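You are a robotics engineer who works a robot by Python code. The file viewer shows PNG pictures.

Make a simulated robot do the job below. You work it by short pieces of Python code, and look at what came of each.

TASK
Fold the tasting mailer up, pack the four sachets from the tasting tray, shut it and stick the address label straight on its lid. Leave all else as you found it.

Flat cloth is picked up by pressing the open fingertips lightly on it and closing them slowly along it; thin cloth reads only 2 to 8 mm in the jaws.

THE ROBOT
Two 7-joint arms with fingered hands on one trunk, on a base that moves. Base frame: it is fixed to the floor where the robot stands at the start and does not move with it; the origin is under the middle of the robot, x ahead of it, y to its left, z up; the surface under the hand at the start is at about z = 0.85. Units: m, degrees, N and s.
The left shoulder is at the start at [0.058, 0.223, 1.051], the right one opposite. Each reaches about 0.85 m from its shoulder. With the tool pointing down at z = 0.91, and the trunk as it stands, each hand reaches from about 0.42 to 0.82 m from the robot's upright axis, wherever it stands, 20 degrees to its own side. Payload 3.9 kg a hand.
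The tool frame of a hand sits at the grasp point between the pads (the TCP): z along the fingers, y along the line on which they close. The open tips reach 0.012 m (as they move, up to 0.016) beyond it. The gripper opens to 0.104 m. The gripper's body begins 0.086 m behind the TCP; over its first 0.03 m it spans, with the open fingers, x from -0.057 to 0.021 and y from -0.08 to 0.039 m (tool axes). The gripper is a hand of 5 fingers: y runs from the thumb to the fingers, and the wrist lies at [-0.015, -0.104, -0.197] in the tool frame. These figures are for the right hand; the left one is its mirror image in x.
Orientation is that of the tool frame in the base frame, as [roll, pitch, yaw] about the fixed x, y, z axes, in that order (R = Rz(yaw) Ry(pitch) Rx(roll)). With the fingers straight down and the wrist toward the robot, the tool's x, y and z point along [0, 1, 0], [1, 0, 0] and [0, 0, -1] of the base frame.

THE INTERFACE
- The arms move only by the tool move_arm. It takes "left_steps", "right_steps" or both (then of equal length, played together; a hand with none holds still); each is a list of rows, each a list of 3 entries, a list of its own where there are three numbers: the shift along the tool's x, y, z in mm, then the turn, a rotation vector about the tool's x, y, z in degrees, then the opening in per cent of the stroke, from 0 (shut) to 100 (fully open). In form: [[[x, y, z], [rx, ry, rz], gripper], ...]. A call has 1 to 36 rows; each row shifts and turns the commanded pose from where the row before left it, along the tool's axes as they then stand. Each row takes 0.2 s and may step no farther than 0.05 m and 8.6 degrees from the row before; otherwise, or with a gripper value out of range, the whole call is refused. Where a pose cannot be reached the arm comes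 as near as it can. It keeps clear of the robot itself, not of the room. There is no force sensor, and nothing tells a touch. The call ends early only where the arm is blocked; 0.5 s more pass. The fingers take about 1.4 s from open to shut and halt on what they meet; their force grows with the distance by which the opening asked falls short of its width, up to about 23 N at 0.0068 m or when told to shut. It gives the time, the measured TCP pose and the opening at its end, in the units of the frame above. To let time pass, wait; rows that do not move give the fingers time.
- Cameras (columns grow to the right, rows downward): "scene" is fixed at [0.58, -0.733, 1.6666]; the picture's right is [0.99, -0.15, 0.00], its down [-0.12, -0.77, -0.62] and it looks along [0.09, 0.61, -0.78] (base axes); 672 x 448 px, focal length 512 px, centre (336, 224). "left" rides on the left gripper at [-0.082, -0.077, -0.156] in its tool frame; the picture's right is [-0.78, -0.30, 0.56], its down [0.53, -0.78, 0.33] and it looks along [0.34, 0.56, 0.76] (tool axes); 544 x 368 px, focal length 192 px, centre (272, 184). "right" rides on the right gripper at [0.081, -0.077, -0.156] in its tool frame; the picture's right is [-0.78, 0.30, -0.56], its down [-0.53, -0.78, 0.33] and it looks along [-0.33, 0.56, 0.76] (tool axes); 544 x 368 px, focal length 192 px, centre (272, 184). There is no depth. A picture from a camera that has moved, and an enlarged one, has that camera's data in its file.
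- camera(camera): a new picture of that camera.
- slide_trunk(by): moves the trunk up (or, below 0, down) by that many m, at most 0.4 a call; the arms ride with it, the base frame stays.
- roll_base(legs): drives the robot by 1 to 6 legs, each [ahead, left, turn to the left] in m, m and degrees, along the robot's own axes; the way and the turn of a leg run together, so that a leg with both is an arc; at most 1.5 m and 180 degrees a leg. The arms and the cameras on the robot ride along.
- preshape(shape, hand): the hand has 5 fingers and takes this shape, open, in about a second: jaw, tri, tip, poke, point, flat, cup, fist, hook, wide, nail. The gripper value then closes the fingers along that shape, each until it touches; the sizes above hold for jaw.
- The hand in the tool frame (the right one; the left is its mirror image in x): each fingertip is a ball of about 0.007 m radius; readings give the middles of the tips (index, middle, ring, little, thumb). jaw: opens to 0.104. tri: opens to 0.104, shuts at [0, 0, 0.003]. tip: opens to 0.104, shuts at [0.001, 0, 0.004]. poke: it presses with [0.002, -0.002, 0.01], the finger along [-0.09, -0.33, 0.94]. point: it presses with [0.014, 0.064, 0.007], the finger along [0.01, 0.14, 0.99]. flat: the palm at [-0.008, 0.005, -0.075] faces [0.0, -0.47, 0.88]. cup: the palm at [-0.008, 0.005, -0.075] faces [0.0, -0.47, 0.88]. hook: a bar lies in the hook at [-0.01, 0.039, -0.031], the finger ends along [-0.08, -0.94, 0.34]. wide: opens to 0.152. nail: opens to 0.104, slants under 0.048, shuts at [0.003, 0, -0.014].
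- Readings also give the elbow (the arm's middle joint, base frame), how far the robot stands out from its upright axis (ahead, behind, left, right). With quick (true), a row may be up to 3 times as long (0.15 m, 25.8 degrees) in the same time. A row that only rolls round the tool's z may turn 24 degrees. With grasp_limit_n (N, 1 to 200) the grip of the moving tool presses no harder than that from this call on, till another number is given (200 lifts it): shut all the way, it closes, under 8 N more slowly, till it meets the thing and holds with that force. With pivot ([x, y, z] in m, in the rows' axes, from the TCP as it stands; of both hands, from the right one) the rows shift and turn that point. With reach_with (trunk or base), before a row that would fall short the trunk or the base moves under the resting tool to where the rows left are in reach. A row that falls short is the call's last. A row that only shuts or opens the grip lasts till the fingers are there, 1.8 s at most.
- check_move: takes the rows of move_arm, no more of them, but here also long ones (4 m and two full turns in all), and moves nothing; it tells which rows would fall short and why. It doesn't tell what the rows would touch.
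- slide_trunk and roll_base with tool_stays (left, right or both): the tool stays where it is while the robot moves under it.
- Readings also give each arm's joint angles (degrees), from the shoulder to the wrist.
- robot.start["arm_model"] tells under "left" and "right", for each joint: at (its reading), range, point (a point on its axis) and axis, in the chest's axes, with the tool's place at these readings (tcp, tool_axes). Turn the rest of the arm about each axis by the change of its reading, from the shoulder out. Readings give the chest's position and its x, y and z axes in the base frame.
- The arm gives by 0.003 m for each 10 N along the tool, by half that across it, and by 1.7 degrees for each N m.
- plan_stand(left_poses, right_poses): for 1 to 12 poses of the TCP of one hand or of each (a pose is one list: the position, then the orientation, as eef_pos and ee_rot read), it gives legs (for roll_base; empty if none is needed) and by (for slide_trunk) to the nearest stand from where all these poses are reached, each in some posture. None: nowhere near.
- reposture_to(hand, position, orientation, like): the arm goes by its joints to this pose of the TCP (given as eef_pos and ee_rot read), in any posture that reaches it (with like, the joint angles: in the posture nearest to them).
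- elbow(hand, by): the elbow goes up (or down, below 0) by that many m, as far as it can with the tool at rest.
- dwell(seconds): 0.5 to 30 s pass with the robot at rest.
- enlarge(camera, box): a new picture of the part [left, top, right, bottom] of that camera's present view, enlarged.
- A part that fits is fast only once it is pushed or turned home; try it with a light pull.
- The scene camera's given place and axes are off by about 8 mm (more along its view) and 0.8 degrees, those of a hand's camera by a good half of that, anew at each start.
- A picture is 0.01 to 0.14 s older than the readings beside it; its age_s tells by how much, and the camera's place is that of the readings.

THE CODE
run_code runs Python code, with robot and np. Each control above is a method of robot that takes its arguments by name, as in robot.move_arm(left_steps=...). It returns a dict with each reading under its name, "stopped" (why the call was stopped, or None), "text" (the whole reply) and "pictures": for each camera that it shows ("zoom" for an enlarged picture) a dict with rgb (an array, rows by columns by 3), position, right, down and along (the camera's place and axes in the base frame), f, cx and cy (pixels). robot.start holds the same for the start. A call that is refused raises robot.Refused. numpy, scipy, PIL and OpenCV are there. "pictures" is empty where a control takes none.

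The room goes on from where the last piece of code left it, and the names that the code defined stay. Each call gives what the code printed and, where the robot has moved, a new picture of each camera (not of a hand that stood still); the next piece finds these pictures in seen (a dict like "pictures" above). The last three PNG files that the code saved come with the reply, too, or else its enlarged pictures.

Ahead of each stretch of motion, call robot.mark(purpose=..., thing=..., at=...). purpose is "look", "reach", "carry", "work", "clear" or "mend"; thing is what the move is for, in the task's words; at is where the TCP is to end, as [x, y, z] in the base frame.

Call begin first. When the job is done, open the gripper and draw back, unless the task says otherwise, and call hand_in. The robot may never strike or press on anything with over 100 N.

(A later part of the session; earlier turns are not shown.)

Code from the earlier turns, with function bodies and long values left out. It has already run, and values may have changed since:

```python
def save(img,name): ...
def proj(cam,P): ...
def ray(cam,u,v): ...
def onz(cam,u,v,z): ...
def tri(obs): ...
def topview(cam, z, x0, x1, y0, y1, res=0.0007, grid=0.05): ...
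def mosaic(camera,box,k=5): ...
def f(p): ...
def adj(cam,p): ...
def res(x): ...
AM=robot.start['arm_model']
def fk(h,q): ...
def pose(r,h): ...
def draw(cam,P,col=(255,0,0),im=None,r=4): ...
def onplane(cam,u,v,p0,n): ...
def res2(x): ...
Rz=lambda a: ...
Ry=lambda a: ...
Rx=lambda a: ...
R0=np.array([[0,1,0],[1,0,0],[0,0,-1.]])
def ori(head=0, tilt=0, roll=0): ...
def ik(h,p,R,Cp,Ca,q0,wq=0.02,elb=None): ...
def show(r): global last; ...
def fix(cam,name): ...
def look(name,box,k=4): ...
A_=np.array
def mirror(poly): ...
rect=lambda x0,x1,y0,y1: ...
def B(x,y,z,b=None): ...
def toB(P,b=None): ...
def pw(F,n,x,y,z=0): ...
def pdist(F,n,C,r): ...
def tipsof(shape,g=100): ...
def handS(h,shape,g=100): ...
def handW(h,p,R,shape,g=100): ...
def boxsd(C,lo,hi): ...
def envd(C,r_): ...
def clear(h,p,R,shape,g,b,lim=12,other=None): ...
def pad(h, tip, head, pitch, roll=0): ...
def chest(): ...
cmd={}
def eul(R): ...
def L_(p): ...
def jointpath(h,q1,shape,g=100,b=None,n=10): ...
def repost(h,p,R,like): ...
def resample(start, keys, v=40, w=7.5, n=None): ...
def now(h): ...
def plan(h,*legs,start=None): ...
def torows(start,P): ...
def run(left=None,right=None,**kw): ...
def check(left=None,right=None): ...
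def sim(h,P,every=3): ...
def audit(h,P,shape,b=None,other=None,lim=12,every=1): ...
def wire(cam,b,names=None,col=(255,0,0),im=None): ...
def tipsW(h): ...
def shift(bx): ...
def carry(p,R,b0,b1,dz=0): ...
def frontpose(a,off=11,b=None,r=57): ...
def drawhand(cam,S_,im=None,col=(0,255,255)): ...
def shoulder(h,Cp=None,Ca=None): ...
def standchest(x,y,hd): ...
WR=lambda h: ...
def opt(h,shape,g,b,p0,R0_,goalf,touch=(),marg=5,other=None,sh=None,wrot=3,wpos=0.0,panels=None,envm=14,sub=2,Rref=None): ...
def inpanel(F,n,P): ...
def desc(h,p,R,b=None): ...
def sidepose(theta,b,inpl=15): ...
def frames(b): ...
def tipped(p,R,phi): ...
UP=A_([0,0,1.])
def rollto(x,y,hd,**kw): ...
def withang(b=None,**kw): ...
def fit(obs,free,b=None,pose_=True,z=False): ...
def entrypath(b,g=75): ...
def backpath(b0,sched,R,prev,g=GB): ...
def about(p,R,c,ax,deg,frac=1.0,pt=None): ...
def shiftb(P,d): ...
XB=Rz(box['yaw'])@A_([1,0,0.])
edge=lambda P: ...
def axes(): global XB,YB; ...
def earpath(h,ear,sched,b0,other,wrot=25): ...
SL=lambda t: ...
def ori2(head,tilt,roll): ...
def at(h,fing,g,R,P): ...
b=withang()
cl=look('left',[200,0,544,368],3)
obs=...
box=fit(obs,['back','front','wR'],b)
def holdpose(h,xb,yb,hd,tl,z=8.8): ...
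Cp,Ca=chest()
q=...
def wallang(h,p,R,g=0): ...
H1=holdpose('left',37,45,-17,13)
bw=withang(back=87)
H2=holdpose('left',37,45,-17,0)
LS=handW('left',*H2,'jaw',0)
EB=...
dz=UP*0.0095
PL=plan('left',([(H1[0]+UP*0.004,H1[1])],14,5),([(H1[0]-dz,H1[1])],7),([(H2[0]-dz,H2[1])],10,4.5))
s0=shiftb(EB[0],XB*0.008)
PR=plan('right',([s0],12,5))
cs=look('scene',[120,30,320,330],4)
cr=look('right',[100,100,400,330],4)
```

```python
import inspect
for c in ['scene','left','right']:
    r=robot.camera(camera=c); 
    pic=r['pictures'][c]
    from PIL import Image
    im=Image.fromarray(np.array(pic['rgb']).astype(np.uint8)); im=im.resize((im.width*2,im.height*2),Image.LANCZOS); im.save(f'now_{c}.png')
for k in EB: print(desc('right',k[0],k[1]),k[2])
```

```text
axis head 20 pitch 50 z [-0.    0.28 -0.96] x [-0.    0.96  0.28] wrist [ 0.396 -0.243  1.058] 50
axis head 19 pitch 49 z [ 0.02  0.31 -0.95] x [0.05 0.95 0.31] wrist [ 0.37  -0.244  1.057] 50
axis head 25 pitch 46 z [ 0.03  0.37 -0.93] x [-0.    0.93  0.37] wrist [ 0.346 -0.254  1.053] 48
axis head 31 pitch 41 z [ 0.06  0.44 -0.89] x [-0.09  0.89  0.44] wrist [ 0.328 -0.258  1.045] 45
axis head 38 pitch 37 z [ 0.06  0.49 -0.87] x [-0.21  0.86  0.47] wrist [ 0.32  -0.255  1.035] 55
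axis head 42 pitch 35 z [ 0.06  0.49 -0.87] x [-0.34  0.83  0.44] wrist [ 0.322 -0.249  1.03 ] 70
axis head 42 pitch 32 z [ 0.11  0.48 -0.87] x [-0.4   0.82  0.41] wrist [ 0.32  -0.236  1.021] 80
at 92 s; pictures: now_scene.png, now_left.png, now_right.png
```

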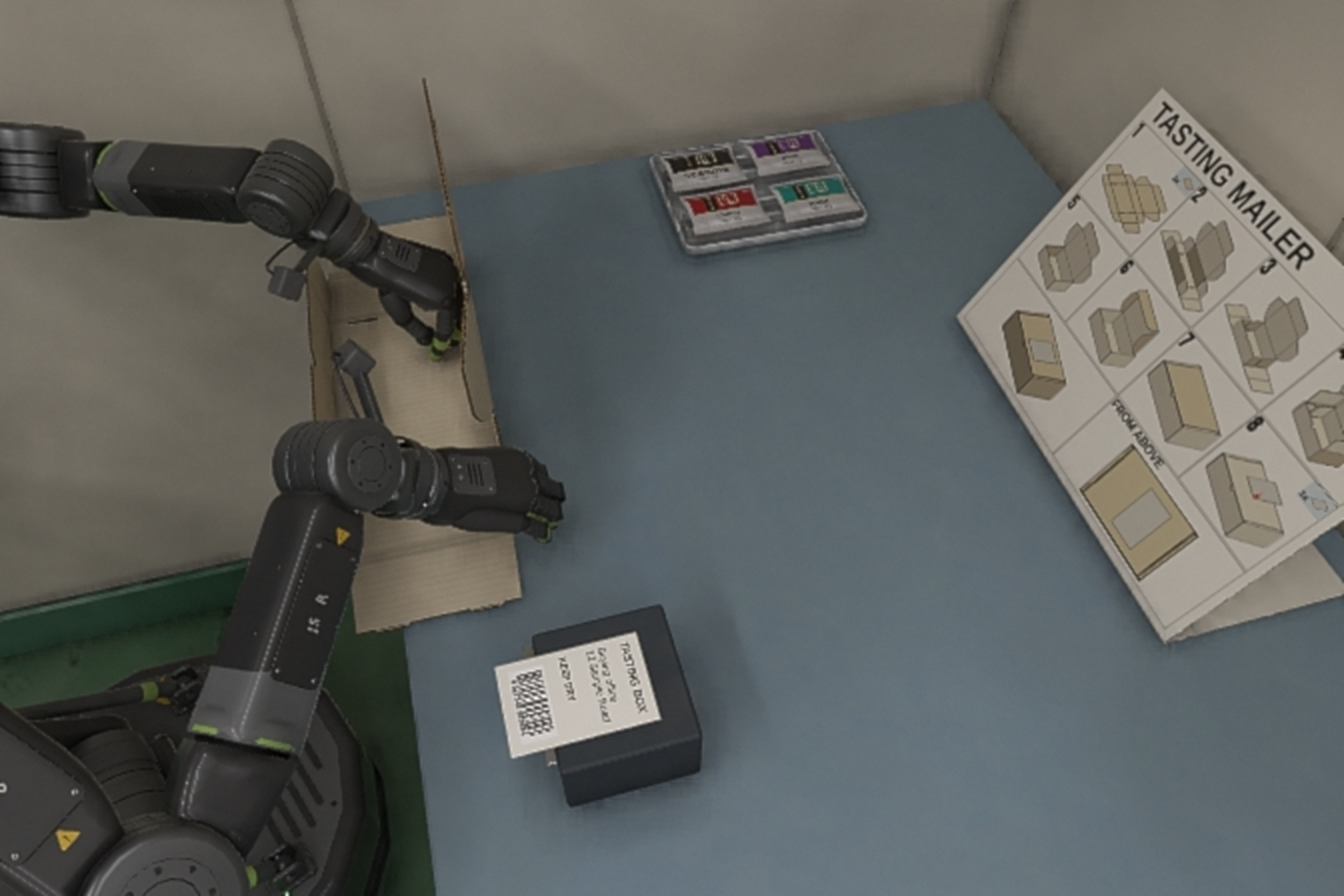

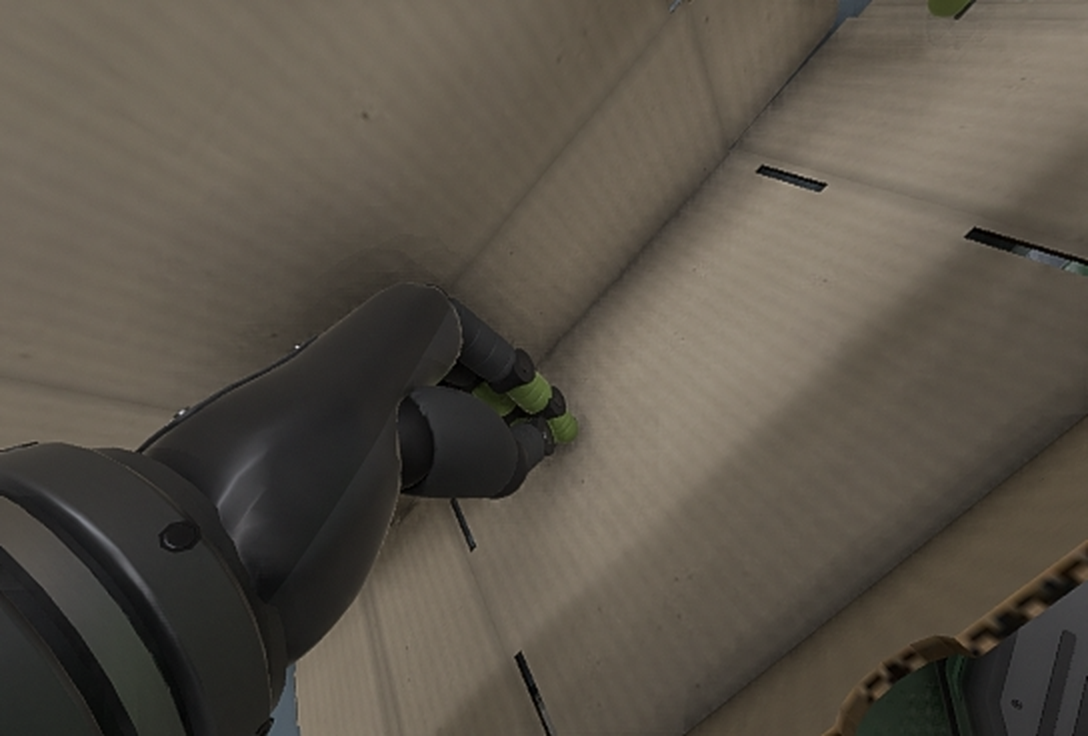

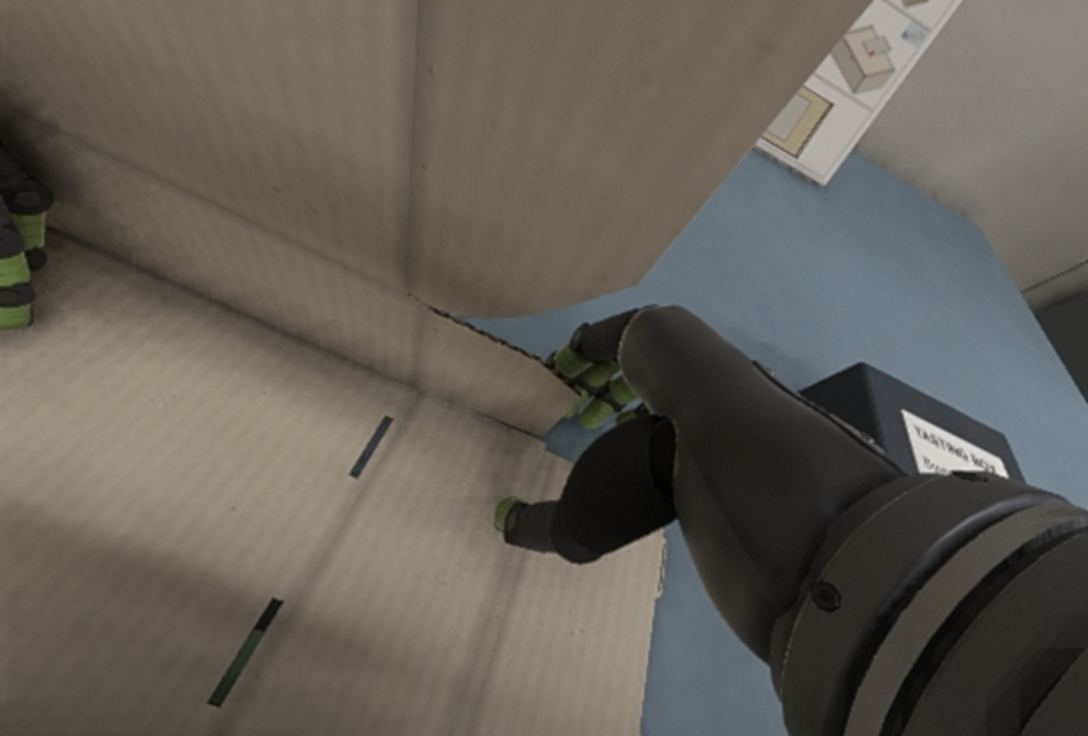

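```python
PR=plan('right',(EB[:4],14,6.5))
print(len(PR)); sim('right',PR,4)
robot.mark(purpose='work',thing='right back ear of the mailer',at=L_(PR[-1][0]))
r=run(right=PR)
c=look('right',(40,60,400,340),3); save(wire(c,withang(eBR=70,back=89),['base','back','eBR','sR','wR']),'a.png')
c=look('scene',(130,20,330,330),3); save(wire(c,withang(eBR=70,back=89),['base','back','eBR','sR','iR','wR','lid','front']),'b.png')
```

```text
6
0 [ 16.  47. -25. 121.  24. -77.  69.] 0.0 elb [ 0.28 -0.51  0.98] wr [ 0.39 -0.24  1.06]
4 [  7.  48. -22. 130.  19. -71.  76.] 0.0 elb [ 0.24 -0.54  0.98] wr [ 0.34 -0.26  1.05]
5 [  5.  48. -22. 131.  17. -67.  75.] 0.0 elb [ 0.24 -0.54  0.98] wr [ 0.33 -0.26  1.05]
t 94.9 stopped None
left [0.4411, 0.0672, 0.8642] [179.1, -0.3, 79.2] w 0.0 jaw q [55.5, 15.0, -63.4, 84.7, 41.6, -64.1, 19.0] elb [0.0661, 0.2273, 1.018]
right [0.4287, -0.1399, 0.8861] [174.2, -26.2, 101.9] w 0.0469 jaw q [5.2, 47.9, -23.0, 131.7, 16.8, -67.4, 76.2] elb [0.2393, -0.5375, 0.9767]
right err mm [-0.7 -0.4  0.8] deg [ 0.2  0.2 -0.1] tips [[5.9, 31.2, 4.0], [-11.5, 29.9, 3.9], [-27.7, 30.5, 0.5], [-43.7, 33.2, -11.9], [0.5, -30.3, 2.9]]
at 95 s; pictures: scene, right, a.png, b.png
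```

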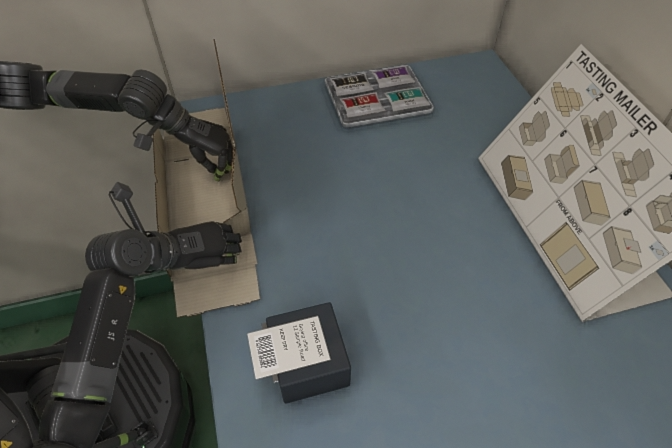

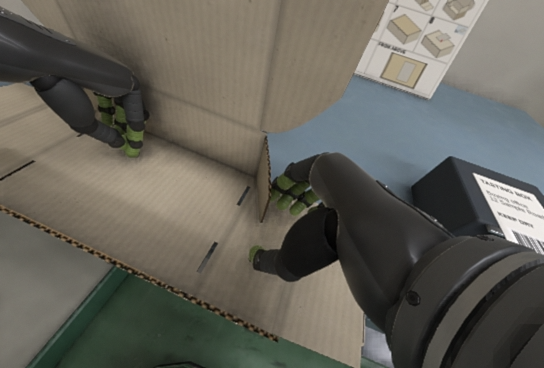

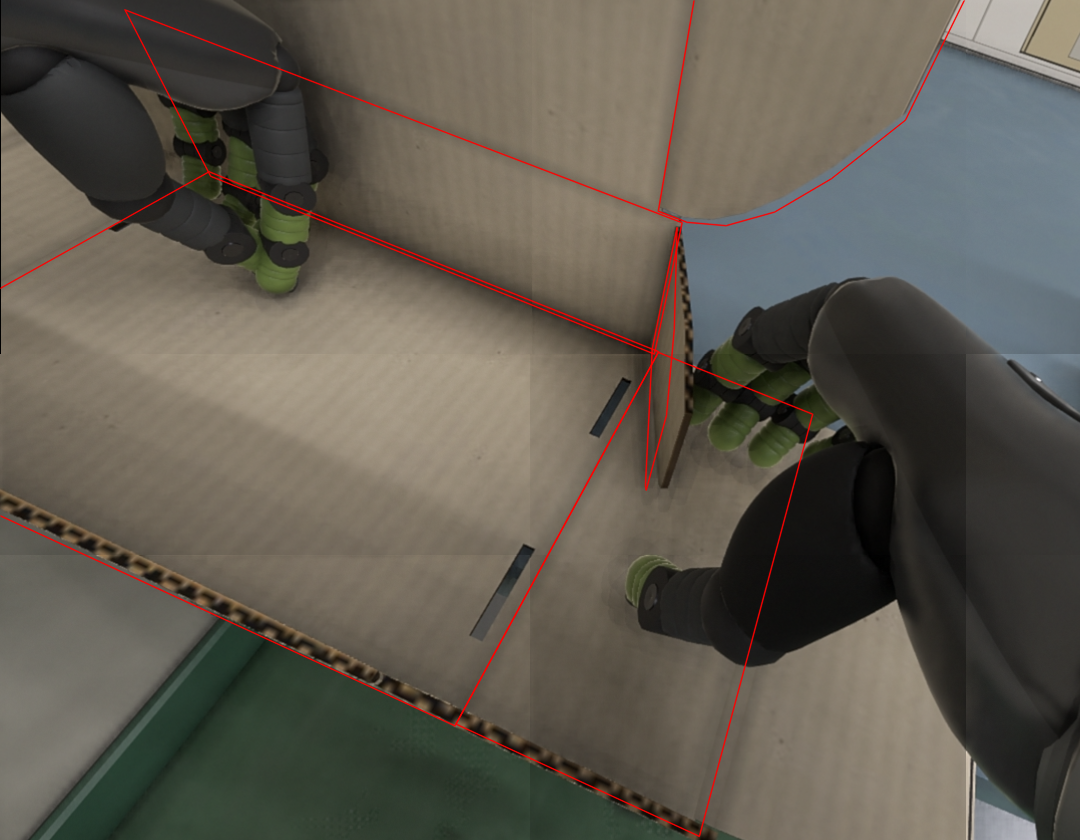

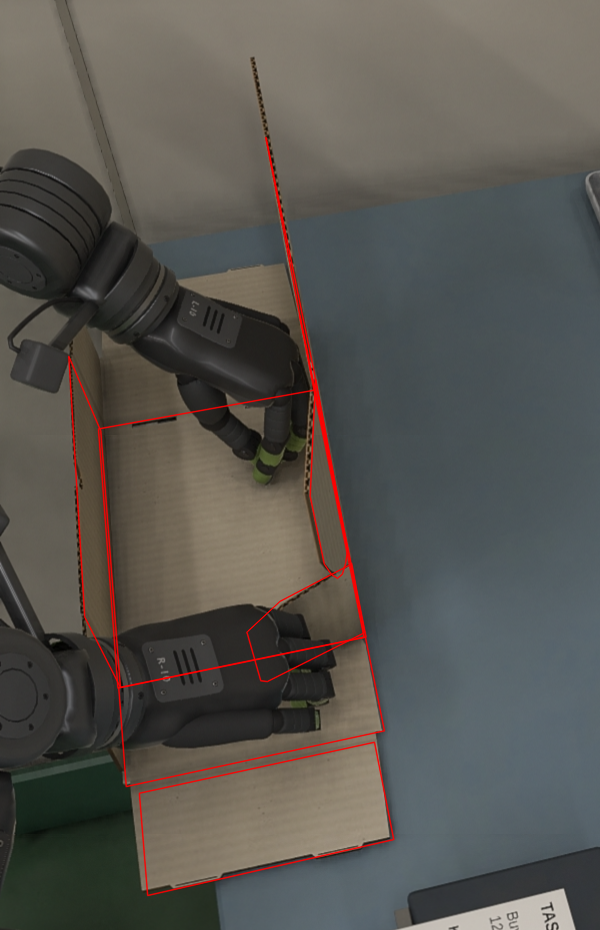

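```python
PR=plan('right',(EB[4:],14,6.5))
print(len(PR)); sim('right',PR,2)
audit('right',PR,'jaw',withang(eBR=135,back=88),handW('left',*cmd['left'],'jaw',0),6)
robot.mark(purpose='work',thing='right back ear of the mailer',at=L_(PR[-1][0]))
r=run(right=PR)
c=look('right',(40,60,400,340),3); save(wire(c,withang(eBR=130,back=89),['base','back','eBR','sR','wR']),'a.png'); cR=c
c=look('left',(200,0,544,260),3); save(wire(c,withang(eBR=130,back=89),['base','back','eBR','sR','wR']),'c.png'); cL=c
c=look('scene',(130,20,330,330),3); save(wire(c,withang(eBR=130,back=89),['base','back','eBR','sR','iR','wR','lid','front']),'b.png')
```

```text
5
0 [  4.  48. -24. 131.  16. -63.  75.] 0.0 elb [ 0.24 -0.54  0.98] wr [ 0.32 -0.26  1.04]
2 [  5.  48. -27. 131.  16. -57.  70.] 0.0 elb [ 0.24 -0.54  0.98] wr [ 0.32 -0.25  1.03]
4 [  8.  45. -30. 128.  11. -53.  66.] 0.0 elb [ 0.24 -0.52  0.97] wr [ 0.32 -0.24  1.02]
2 eFR:th1 6(-152,-160)
3 eFR:th1 6(-150,-152)
4 eBR:idxT -0(127,-182)
t 96.4 stopped None
left [0.4411, 0.0671, 0.8642] [179.1, -0.3, 79.2] w 0.0 jaw q [55.5, 15.0, -63.4, 84.7, 41.6, -64.1, 19.0] elb [0.0661, 0.2273, 1.018]
right [0.4121, -0.0842, 0.886] [162.3, -23.8, 121.7] w 0.0845 jaw q [7.9, 44.6, -30.3, 129.0, 11.2, -54.8, 65.3] elb [0.2409, -0.5178, 0.9621]
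right err mm [-2.1  1.6  0.6] deg [-0.3  0.1 -0.3] tips [[5.6, 54.8, 2.5], [-11.3, 48.5, 4.6], [-26.5, 48.6, 0.8], [-42.1, 47.3, -13.7], [-0.2, -50.5, 2.7]]
at 96 s; pictures: scene, right, a.png, c.png, b.png
```

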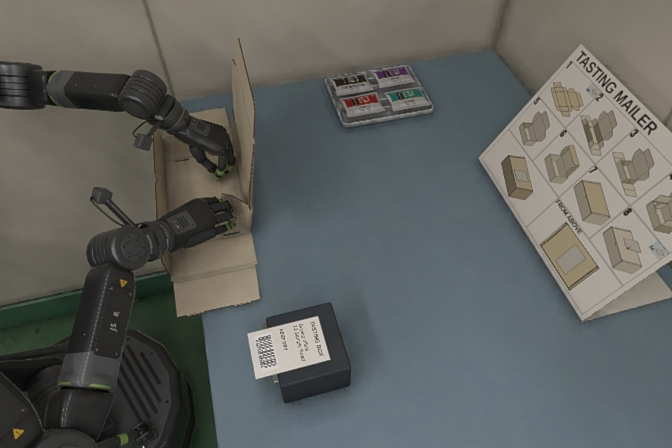

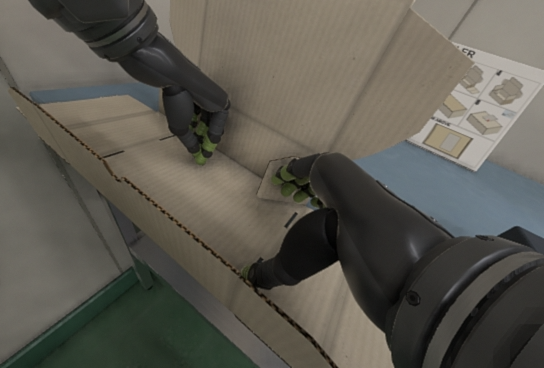

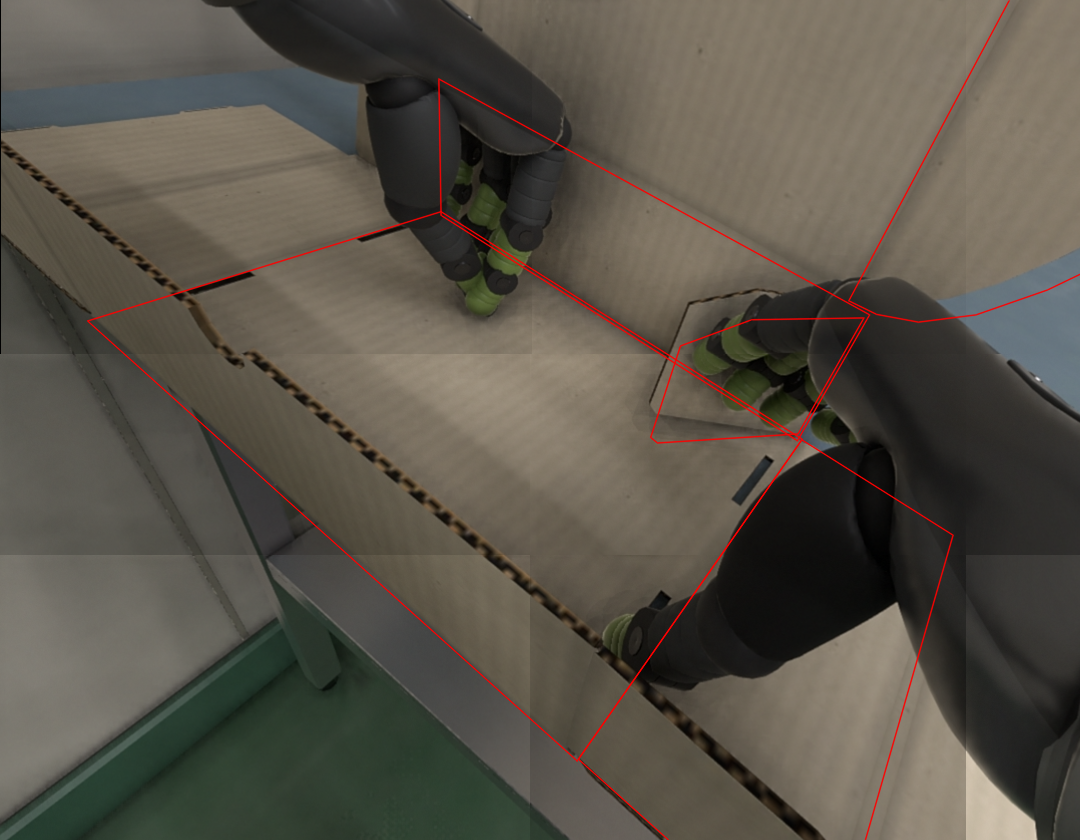

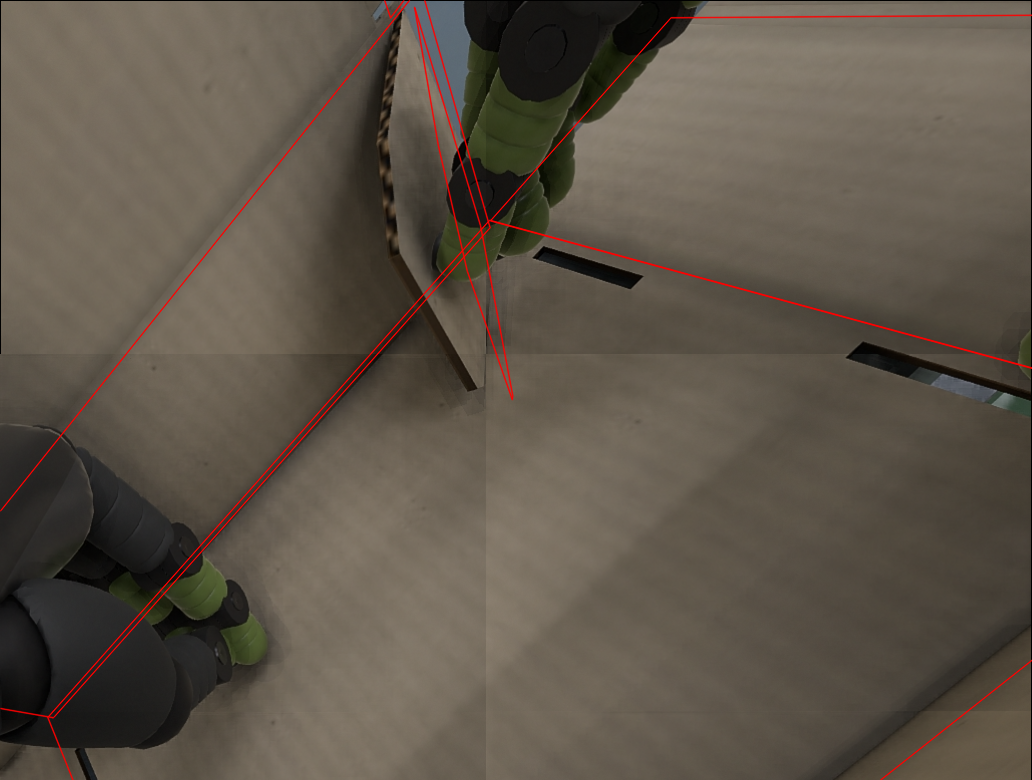

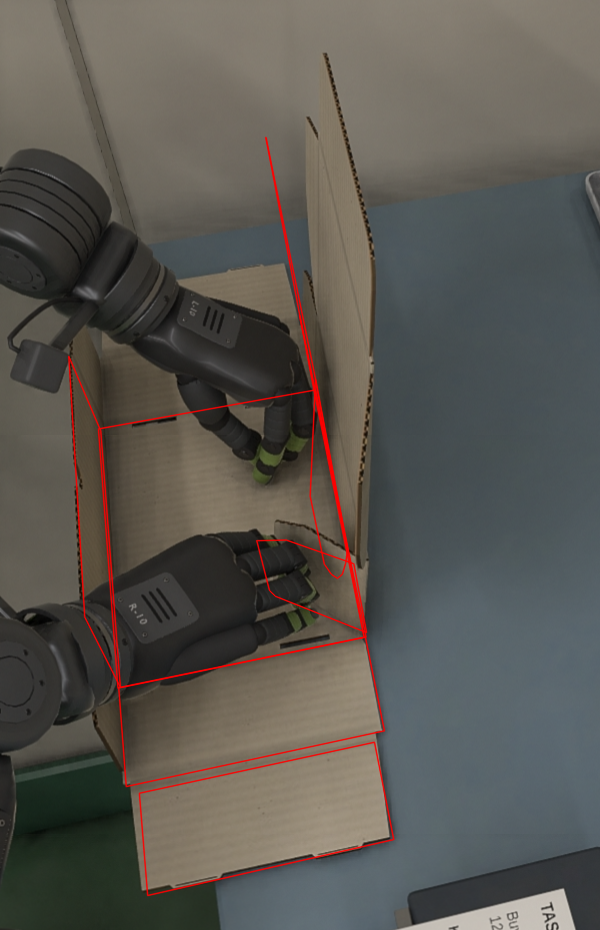

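```python
cS=c
b1=fit([(cR,'eBR',(138,-196,0),(690,301)),(cR,'eBR',(87,-196,0),(652,402)),(cL,'eBR',(138,-196,1.3),(393,256)),(cL,'eBR',(87,-196,1.3),(472,390)),(cS,'eBR',(138,-196,1.3),(276,521)),(cS,'tuck',(378,90,1.3),(325,54)),(cS,'wL',(280,179,1.3),(307,118))],['back','eBR'],withang(eBR=130,back=82),pose_=False)
```

```text
c [0.4113 0.0187 0.8525] yaw 6.1 {'front': 88.0, 'back': 80.5, 'lid': 0.0, 'wR': 12.9, 'eBR': 136.6, 'sR': 0.0} tip None res [ 3.  8.  1.  9. -4. -2. -3.  1.  1.  1.  1.  3. -1. -0.]
at 96 s; pictures: none, as the robot has not moved
```

```python
box=withang(eBR=90,back=90)
OL=handW('left',*pose(last,'left'),'jaw',0)
print(AM['right']['range'])
sched=[(0,100,ori2(35,25,10),4,62,20),(20,100,ori2(40,25,10),4,62,20),(45,100,ori2(48,28,10),4,62,20),(70,100,ori2(55,30,10),4,62,20),(95,100,ori2(62,30,10),4,62,20),(115,95,ori2(68,30,10),4,62,20),(134,90,ori2(72,30,10),4,62,20)]
EF=earpath('right','eFR',sched,withang(front=89),OL,wrot=25)
sim('right',EF,1)
for k in EF: print(toB(k[0]+k[1]@(tipsof('jaw',k[2])[4]/1000)).round(), toB(k[0]+k[1]@(tipsof('jaw',k[2])[1]/1000)).round(), np.linalg.norm(k[0]+k[1]@WR('right')-shoulder('right')).round(3))
```

```text
[[-66.0, 170.0], [-23.0, 147.0], [-147.0, 147.0], [2.0, 144.0], [-164.0, 164.0], [-115.0, 115.0], [-172.0, 172.0]]
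0 cost 9.0 axis head 51 pitch 14 z [ 0.25  0.61 -0.75] x [-0.69  0.65  0.3 ] wrist [ 0.284 -0.33   0.985] 
      eFR:th2 3(-111,-189)
20 cost 4.3 axis head 49 pitch 21 z [ 0.24  0.5  -0.83] x [-0.68  0.7   0.22] wrist [ 0.306 -0.31   1.01 ] 
      eFR:thT 2(-100,-183) | eBR:midT 5(157,-182)
45 cost 2.3 axis head 52 pitch 20 z [ 0.26  0.49 -0.83] x [-0.74  0.65  0.15] wrist [ 0.332 -0.295  1.013] 
      eFR:thT 1(-102,-182) | eBR:ringT 5(164,-152)
70 cost 1.2 axis head 60 pitch 21 z [ 0.18  0.51 -0.84] x [-0.82  0.55  0.15] wrist [ 0.367 -0.277  1.014] 
      lid:litT 5(174,-107) | eFR:thT 0(-101,-182) | wR:lit2 5(183,-121)
95 cost 1.6 axis head 67 pitch 21 z [ 0.12  0.53 -0.84] x [-0.89  0.43  0.15] wrist [ 0.391 -0.254  1.014] 
      lid:litT 5(174,-69) | eFR:thT 0(-101,-181)
115 cost 0.0 axis head 72 pitch 23 z [ 0.05  0.52 -0.85] x [-0.91  0.37  0.17] wrist [ 0.402 -0.232  1.016] 
      eFR:thT -0(-101,-182) | HANDS midT-idx1 36
134 cost 2.6 axis head 75 pitch 19 z [ 0.01  0.58 -0.82] x [-0.92  0.32  0.21] wrist [ 0.399 -0.227  1.004] 
      eFR:thT 1(-101,-181) | HANDS idxT-th1 29
0 [-24.  52. -10. 133.  -1. -17.  59.] 0.0 elb [ 0.16 -0.61  1.01] wr [ 0.28 -0.33  0.99]
1 [-12.  58. -18. 133.   6. -28.  56.] 0.0 elb [ 0.21 -0.6   1.02] wr [ 0.31 -0.31  1.01]
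2 [ -1.  59. -25. 129.  11. -26.  51.] 0.0 elb [ 0.24 -0.58  1.03] wr [ 0.33 -0.3   1.01]
3 [ 16.  62. -40. 122.  25. -21.  42.] 0.0 elb [ 0.28 -0.57  1.04] wr [ 0.37 -0.28  1.01]
4 [ 33.  62. -57. 117.  38. -15.  31.] 0.0 elb [ 0.32 -0.54  1.06] wr [ 0.39 -0.25  1.01]
5 [ 44.  60. -68. 114.  50. -14.  23.] 0.0 elb [ 0.34 -0.52  1.07] wr [ 0.4  -0.23  1.02]
6 [ 46.  59. -72. 112.  52.  -8.  22.] 0.0 elb [ 0.34 -0.52  1.07] wr [ 0.4  -0.23  1.  ]
[ -94. -183.   14.] [  -6. -136.   80.] 0.289
[ -71. -183.   18.] [  19. -129.   74.] 0.289
[ -45. -171.   21.] [  38. -109.   81.] 0.309
[ -27. -151.   20.] [ 46. -77.  78.] 0.34
[ -20. -125.   20.] [ 42. -42.  79.] 0.365
[ -21. -103.   20.] [ 35. -19.  72.] 0.379
[-31. -86.  19.] [21. -8. 73.] 0.384
at 96 s; pictures: none, as the robot has not moved
```

```python
def tipB(h,k,i): return toB(k[0]+k[1]@(tipsof('jaw',k[2])[i]*[1 if h=='right' else -1,1,1]/1000))
def key(h,i,g,R,xyz,b=None): return (at(h,i,g,R,B(*xyz,b)),R,g)
print(tipB('right',now('right'),4),tipB('right',now('right'),0))
K=[key('right',4,90,ori2(32,12,20),(-56,-150,20)),key('right',4,100,ori2(30,16,20),(-60,-195,19)),key('right',4,100,ori2(32,22,20),(-74,-217,17)),key('right',4,100,EF[0][1],(-98,-214,15)),key('right',4,100,EF[0][1],(-106,-190,15))]
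PA=plan('right',(K,28,7.5))
print(len(PA)); sim('right',PA,1)
audit('right',PA,'jaw',lambda i: withang(front=89,eBR=[115,100,90][min(i,2)]),OL,8)
for k in PA: print(tipB('right',k,4).round(),tipB('right',k,0).round(),np.linalg.norm(k[0]+k[1]@WR('right')-shoulder('right')).round(3))
```

```text
[ -52.0164 -118.1887   17.8887] [ 32.8229 -83.2937  46.2212]
8
0 [ 11.  51. -31. 128.  22. -52.  60.] 0.0 elb [ 0.26 -0.54  0.99] wr [ 0.34 -0.25  1.03]
1 [ 11.  56. -31. 128.  27. -49.  58.] 0.0 elb [ 0.27 -0.56  1.02] wr [ 0.35 -0.27  1.04]
2 [  3.  61. -25. 130.  24. -45.  62.] 0.0 elb [ 0.25 -0.58  1.03] wr [ 0.34 -0.29  1.04]
3 [-11.  63. -16. 133.  16. -37.  66.] 0.0 elb [ 0.22 -0.61  1.05] wr [ 0.32 -0.32  1.03]
4 [-23.  61.  -8. 134.   9. -29.  66.] 0.0 elb [ 0.19 -0.62  1.05] wr [ 0.31 -0.34  1.01]
5 [-29.  58.  -4. 134.   4. -20.  63.] 0.0 elb [ 0.17 -0.63  1.04] wr [ 0.29 -0.35  1.  ]
6 [-34.  54.  -1. 133.   0. -11.  60.] 0.0 elb [ 0.14 -0.63  1.03] wr [ 0.28 -0.36  0.99]
7 [-29.  52.  -7. 135.  -1. -16.  58.] 0.0 elb [ 0.14 -0.61  1.01] wr [ 0.27 -0.34  0.99]
0 eBR:idx2 -10(139,-174)
1 eBR:idx2 -9(140,-169)
2 eBR:idxT 4(132,-161)
[ -55. -139.   19.] [ 34. -91.  44.] 0.315
[ -57. -162.   20.] [  36. -107.   44.] 0.313
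[ -59. -187.   19.] [  41. -134.   49.] 0.304
[ -69. -209.   18.] [  31. -157.   57.] 0.291
[ -80. -217.   16.] [  15. -164.   66.] 0.284
[ -89. -216.   16.] [  -3. -160.   76.] 0.284
[ -98. -214.   15.] [ -21. -157.   86.] 0.288
[-106. -190.   15.] [ -30. -133.   86.] 0.281
at 96 s; pictures: none, as the robot has not moved
```

```python
K[-1]=key('right',4,100,EF[0][1],(-103,-192,15))
PA=plan('right',(K,28,7.5))
robot.mark(purpose='reach',thing='right front ear of the mailer',at=L_(PA[-1][0]))
r=run(right=PA)
if not r['stopped']:
    c=look('left',(200,0,544,368),2); save(wire(c,withang(eBR=90,back=90),['base','back','eBR','sR','wR','front','eFR']),'c.png'); cL=c
    c=look('right',(0,0,544,368),2); save(wire(c,withang(eBR=90,back=90),['base','back','eBR','sR','wR','front','eFR']),'a.png'); cR=c
    c=look('scene',(130,20,330,330),3); save(wire(c,withang(eBR=90,back=90),['base','back','eBR','sR','iR','wR','lid','front','eFR']),'b.png'); cS=c
```

```text
t 98.6 stopped None
left [0.4407, 0.0669, 0.8642] [179.1, -0.3, 79.2] w 0.0 jaw q [55.4, 15.0, -63.4, 84.6, 41.6, -64.0, 19.0] elb [0.0666, 0.2274, 1.0176]
right [0.3665, -0.1524, 0.906] [141.8, -17.4, 142.7] w 0.1013 jaw q [-27.8, 54.1, -8.7, 134.7, -8.0, -16.2, 66.6] elb [0.157, -0.6165, 1.0221]
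right err mm [0.3 1.2 1.5] deg [-0.1  0.  -0. ] tips [[6.0, 58.2, 2.6], [-10.9, 59.4, 4.4], [-27.9, 60.0, 1.5], [-43.0, 57.4, -18.7], [0.0, -59.2, 1.9]]
at 99 s; pictures: scene, right, c.png, a.png, b.png
```

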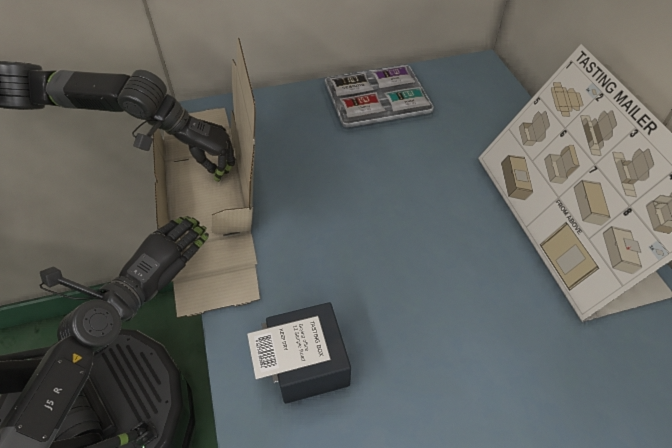

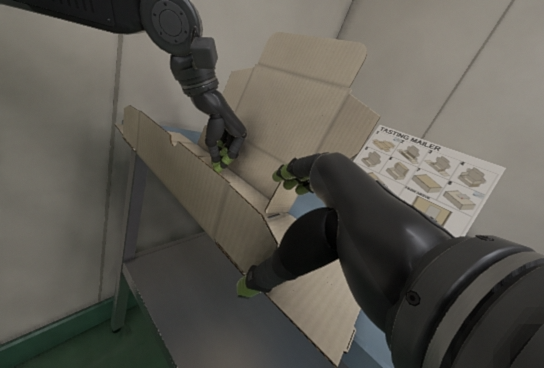

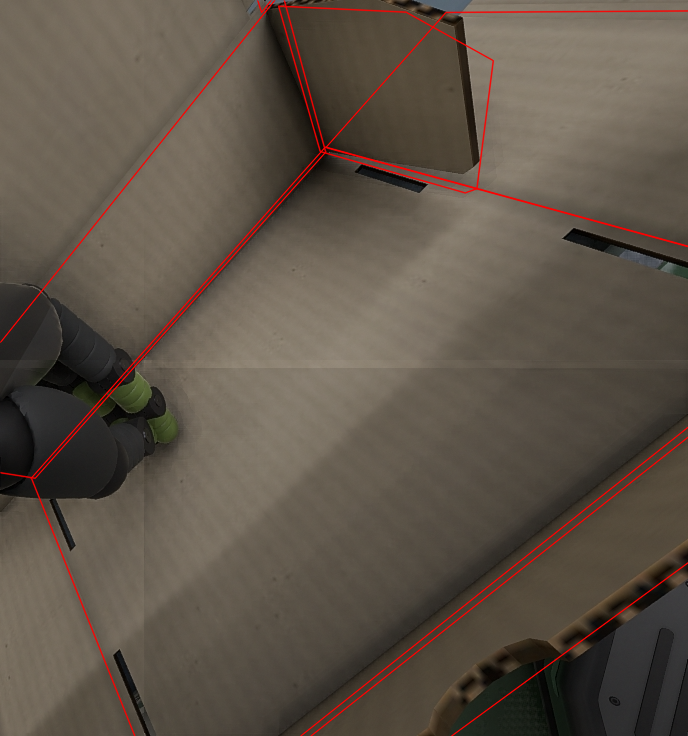

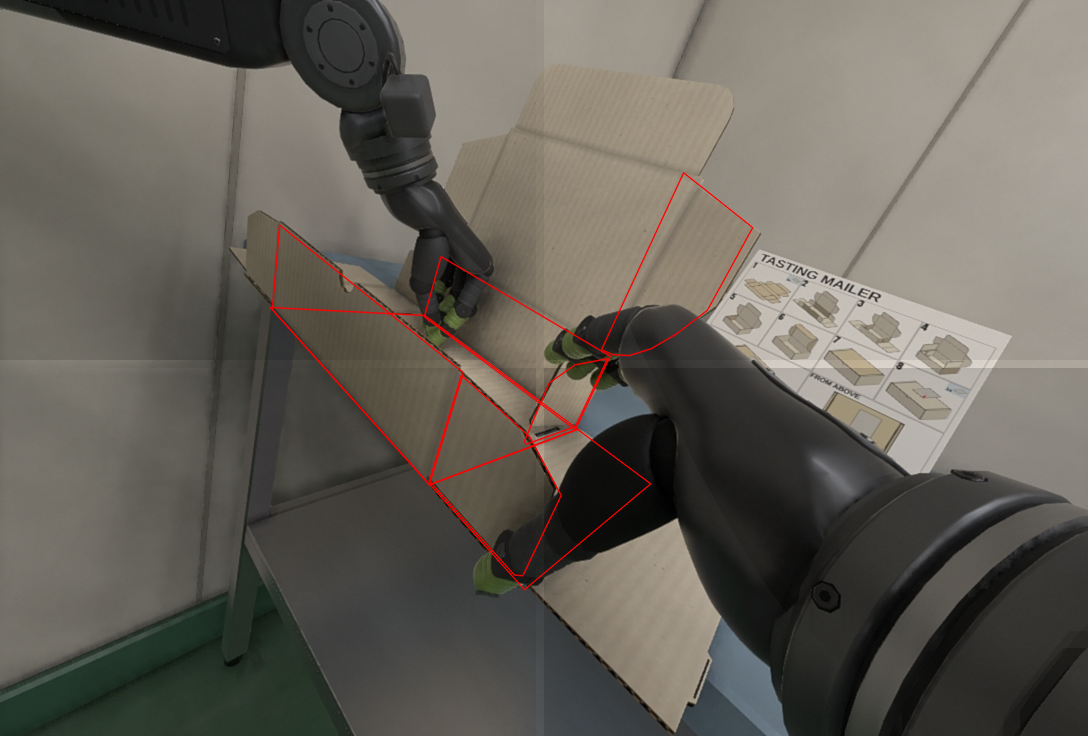

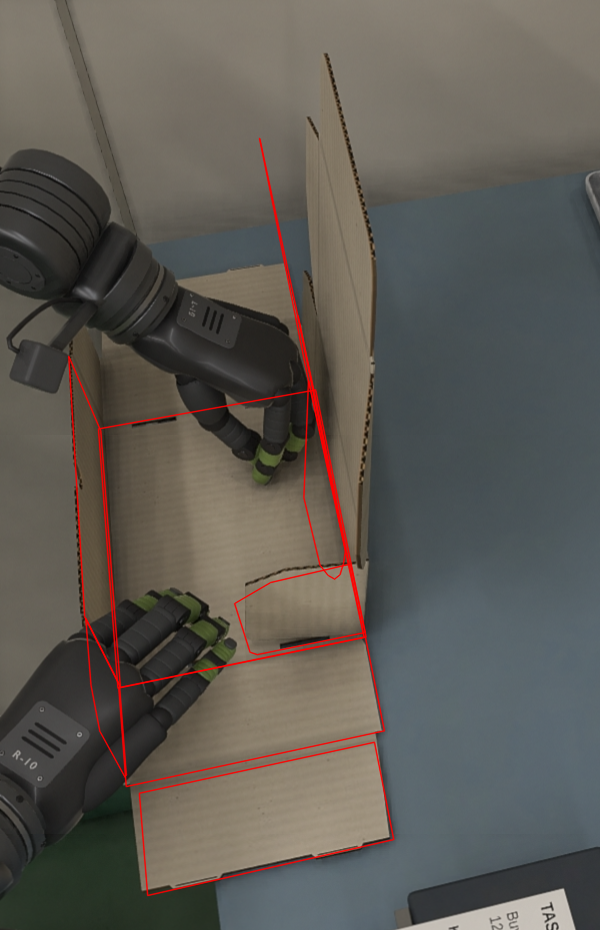

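```python
b1=fit([(cL,'eBR',(138,-196,1.3),(457,22)),(cL,'eBR',(87,-196,1.3),(473,165)),(cS,'eBR',(138,-196,-1.3),(246,586)),(cS,'tuck',(378,90,1.3),(325,54)),(cS,'wL',(280,179,1.3),(307,118))],['back','eBR'],withang(eBR=90,back=82),pose_=False)
box=withang(back=b1['a']['back'],eBR=b1['a']['eBR'],front=89.5)
sched=[(0,100,EF[0][1],4,62,18),(20,100,ori2(42,30,10),4,62,19),(45,100,ori2(48,30,10),4,62,20),(70,100,ori2(55,32,10),4,62,20),(95,100,ori2(62,32,10),4,62,20),(115,95,ori2(68,32,10),4,62,20),(136,88,ori2(72,30,10),4,62,20)]
EF=earpath('right','eFR',sched,box,OL,wrot=25)
PR=plan('right',(EF[:4],14,6.5)); print(len(PR))
robot.mark(purpose='work',thing='right front ear of the mailer',at=L_(PR[-1][0]))
r=run(right=PR)
bb=withang(eFR=68)
c=look('left',(200,0,544,368),2); save(wire(c,bb,['base','back','eBR','sR','wR','front','eFR']),'c.png'); cL=c
c=look('right',(0,0,544,368),2); save(wire(c,bb,['base','back','eBR','sR','wR','front','eFR']),'a.png'); cR=c
c=look('scene',(130,20,330,330),3); save(wire(c,bb,['base','back','eBR','sR','iR','wR','lid','front','eFR']),'b.png'); cS=c
```

```text
c [0.4113 0.0187 0.8525] yaw 6.1 {'front': 88.0, 'back': 80.6, 'lid': 0.0, 'wR': 12.9, 'eBR': 90.7, 'sR': 0.0} tip None res [-2. -1. -1.  0.  2.  5. -0.  3. -2. -0.]
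0 cost 3.4 axis head 50 pitch 10 z [ 0.32  0.63 -0.71] x [-0.7   0.66  0.26] wrist [ 0.274 -0.333  0.977] 
      eFR:thT 2(-99,-183)
20 cost 2.5 axis head 48 pitch 19 z [ 0.28  0.5  -0.82] x [-0.69  0.7   0.2 ] wrist [ 0.3   -0.31   1.005] 
      eFR:thT 1(-99,-183) | eBR:midT 5(149,-195)
45 cost 2.6 axis head 51 pitch 18 z [ 0.3   0.51 -0.81] x [-0.73  0.66  0.15] wrist [ 0.326 -0.299  1.007] 
      eFR:thT 0(-103,-183) | eBR:ringT 5(163,-166)
70 cost 0.2 axis head 59 pitch 20 z [ 0.18  0.52 -0.83] x [-0.81  0.56  0.17] wrist [ 0.367 -0.279  1.012] 
      eFR:thT 0(-101,-183)
95 cost 0.2 axis head 66 pitch 20 z [ 0.12  0.54 -0.83] x [-0.87  0.46  0.18] wrist [ 0.39  -0.255  1.012] 
      eFR:thT 0(-101,-183)
115 cost 0.0 axis head 72 pitch 21 z [ 0.06  0.55 -0.84] x [-0.91  0.37  0.17] wrist [ 0.4   -0.236  1.011] 
      eFR:thT -0(-101,-183) | HANDS idxT-palm 37
136 cost 2.3 axis head 74 pitch 20 z [ 0.03  0.57 -0.82] x [-0.92  0.33  0.2 ] wrist [ 0.393 -0.225  1.005] 
      eFR:thT 1(-100,-180) | HANDS idxT-th1 29
7
t 100.6 stopped None
left [0.4408, 0.0668, 0.8641] [179.3, -0.3, 79.3] w 0.0 jaw q [55.4, 15.0, -63.4, 84.7, 41.6, -64.1, 19.0] elb [0.0682, 0.2283, 1.0173]
right [0.4292, -0.0917, 0.9062] [147.8, -10.1, 150.9] w 0.0952 jaw q [17.7, 63.2, -42.9, 122.9, 16.8, -20.7, 52.1] elb [0.2858, -0.5686, 1.0519]
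right err mm [-1.2  1.4  1.3] deg [-0.   0.  -0.2] tips [[6.0, 58.2, 2.6], [-10.9, 59.4, 4.4], [-27.9, 60.0, 1.5], [-43.0, 57.4, -18.7], [0.3, -58.9, 2.2]]
at 103 s; pictures: scene, right, c.png, a.png, b.png
```

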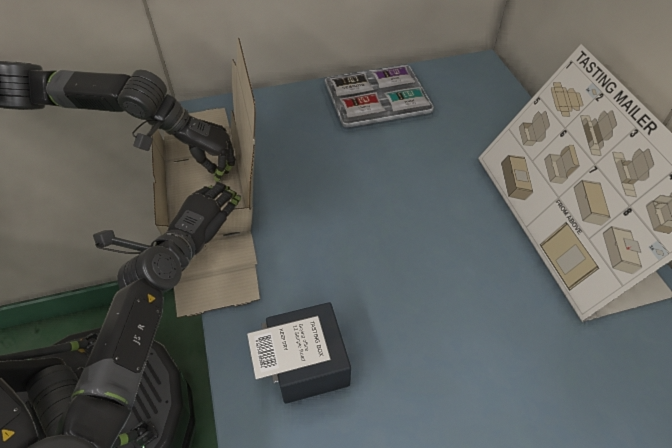

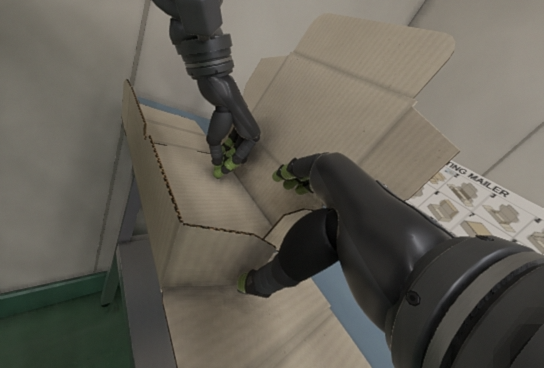

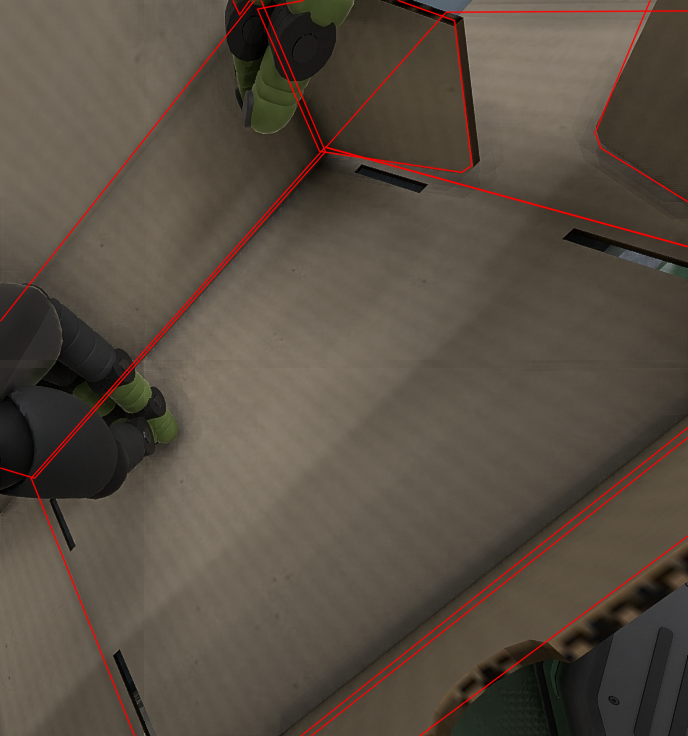

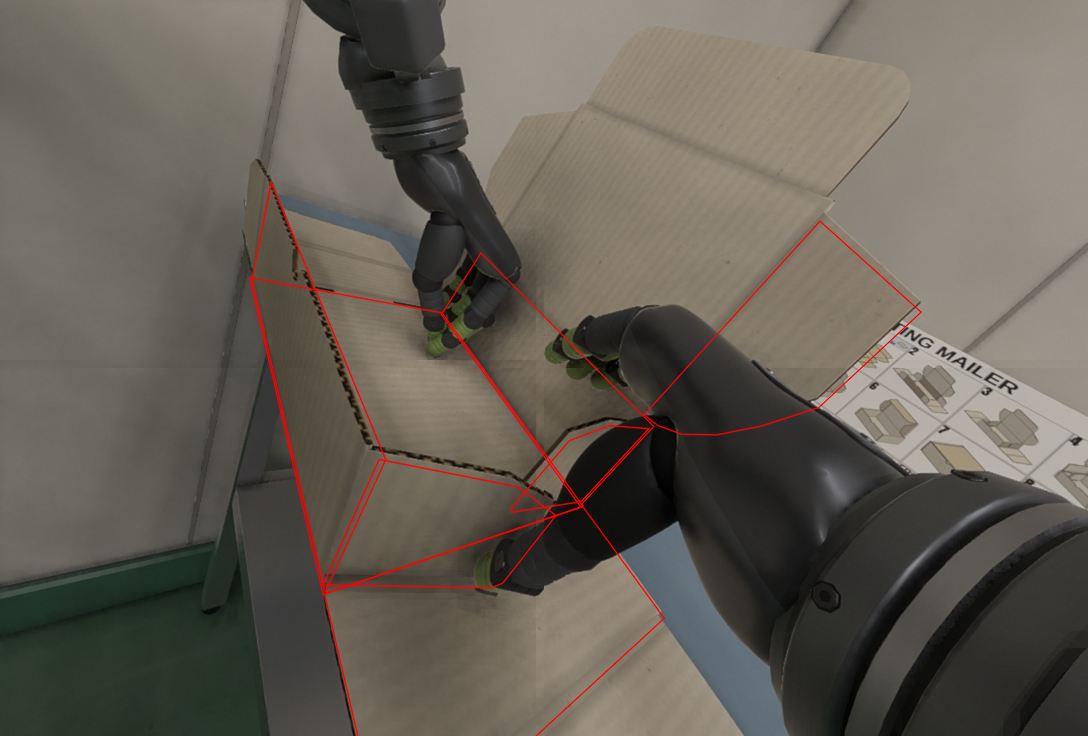

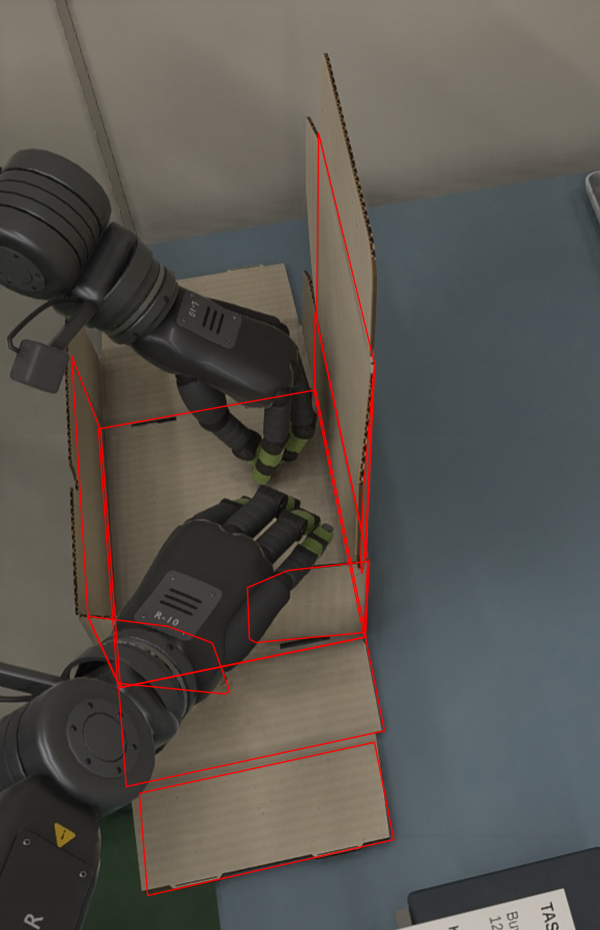

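```python
sched=[(95,100,ori2(62,32,10),4,62,20),(115,95,ori2(68,32,10),4,62,20),(135,88,ori2(72,30,10),4,62,20)]
EF2=earpath('right','eFR',sched,withang(front=82),OL,wrot=25)
PR=plan('right',(EF2,14,6.5)); print(len(PR))
robot.mark(purpose='work',thing='right front ear of the mailer',at=L_(PR[-1][0]))
r=run(right=PR)
bb=withang(eFR=135,front=82)
def three(bb,names=['base','back','eBR','sR','iR','tR','wR','front','eFR'],sb=(130,20,330,330),lb=(200,0,544,368),rb=(0,0,544,368)):
    global cL,cR,cS
    cL=look('left',lb,2); save(wire(cL,bb,names),'c.png')
    cR=look('right',rb,2); save(wire(cR,bb,names),'a.png')
    cS=look('scene',sb,3); save(wire(cS,bb,names+['lid']),'b.png')
three(bb)
```

```text
95 cost 0.1 axis head 66 pitch 21 z [ 0.12  0.54 -0.83] x [-0.87  0.46  0.17] wrist [ 0.387 -0.255  1.02 ] 
      eFR:thT 0(-101,-183)
115 cost 0.0 axis head 72 pitch 21 z [ 0.06  0.55 -0.84] x [-0.91  0.37  0.17] wrist [ 0.396 -0.237  1.018] 
      eFR:thT 0(-101,-182) | HANDS idxT-palm 36
135 cost 2.2 axis head 75 pitch 19 z [ 0.03  0.57 -0.82] x [-0.93  0.32  0.19] wrist [ 0.391 -0.227  1.01 ] 
      eFR:thT 0(-101,-180) | HANDS idxT-th1 29
6
t 104.7 stopped None
left [0.4409, 0.0668, 0.8641] [179.3, -0.2, 79.3] w 0.0 jaw q [55.4, 15.0, -63.4, 84.7, 41.6, -64.1, 19.1] elb [0.0682, 0.2283, 1.0173]
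right [0.3997, -0.0281, 0.9117] [146.4, -10.5, 167.4] w 0.0957 jaw q [46.4, 59.5, -72.1, 115.2, 39.7, -9.8, 33.3] elb [0.3455, -0.5181, 1.0747]
right err mm [-0.8  0.5  3.5] deg [-0.  -0.2  0.1] tips [[6.2, 49.0, 6.1], [-10.2, 52.5, 4.2], [-27.3, 53.3, 0.6], [-43.2, 53.4, -17.0], [-0.4, -53.8, 2.7]]
at 105 s; pictures: scene, right, c.png, a.png, b.png
```

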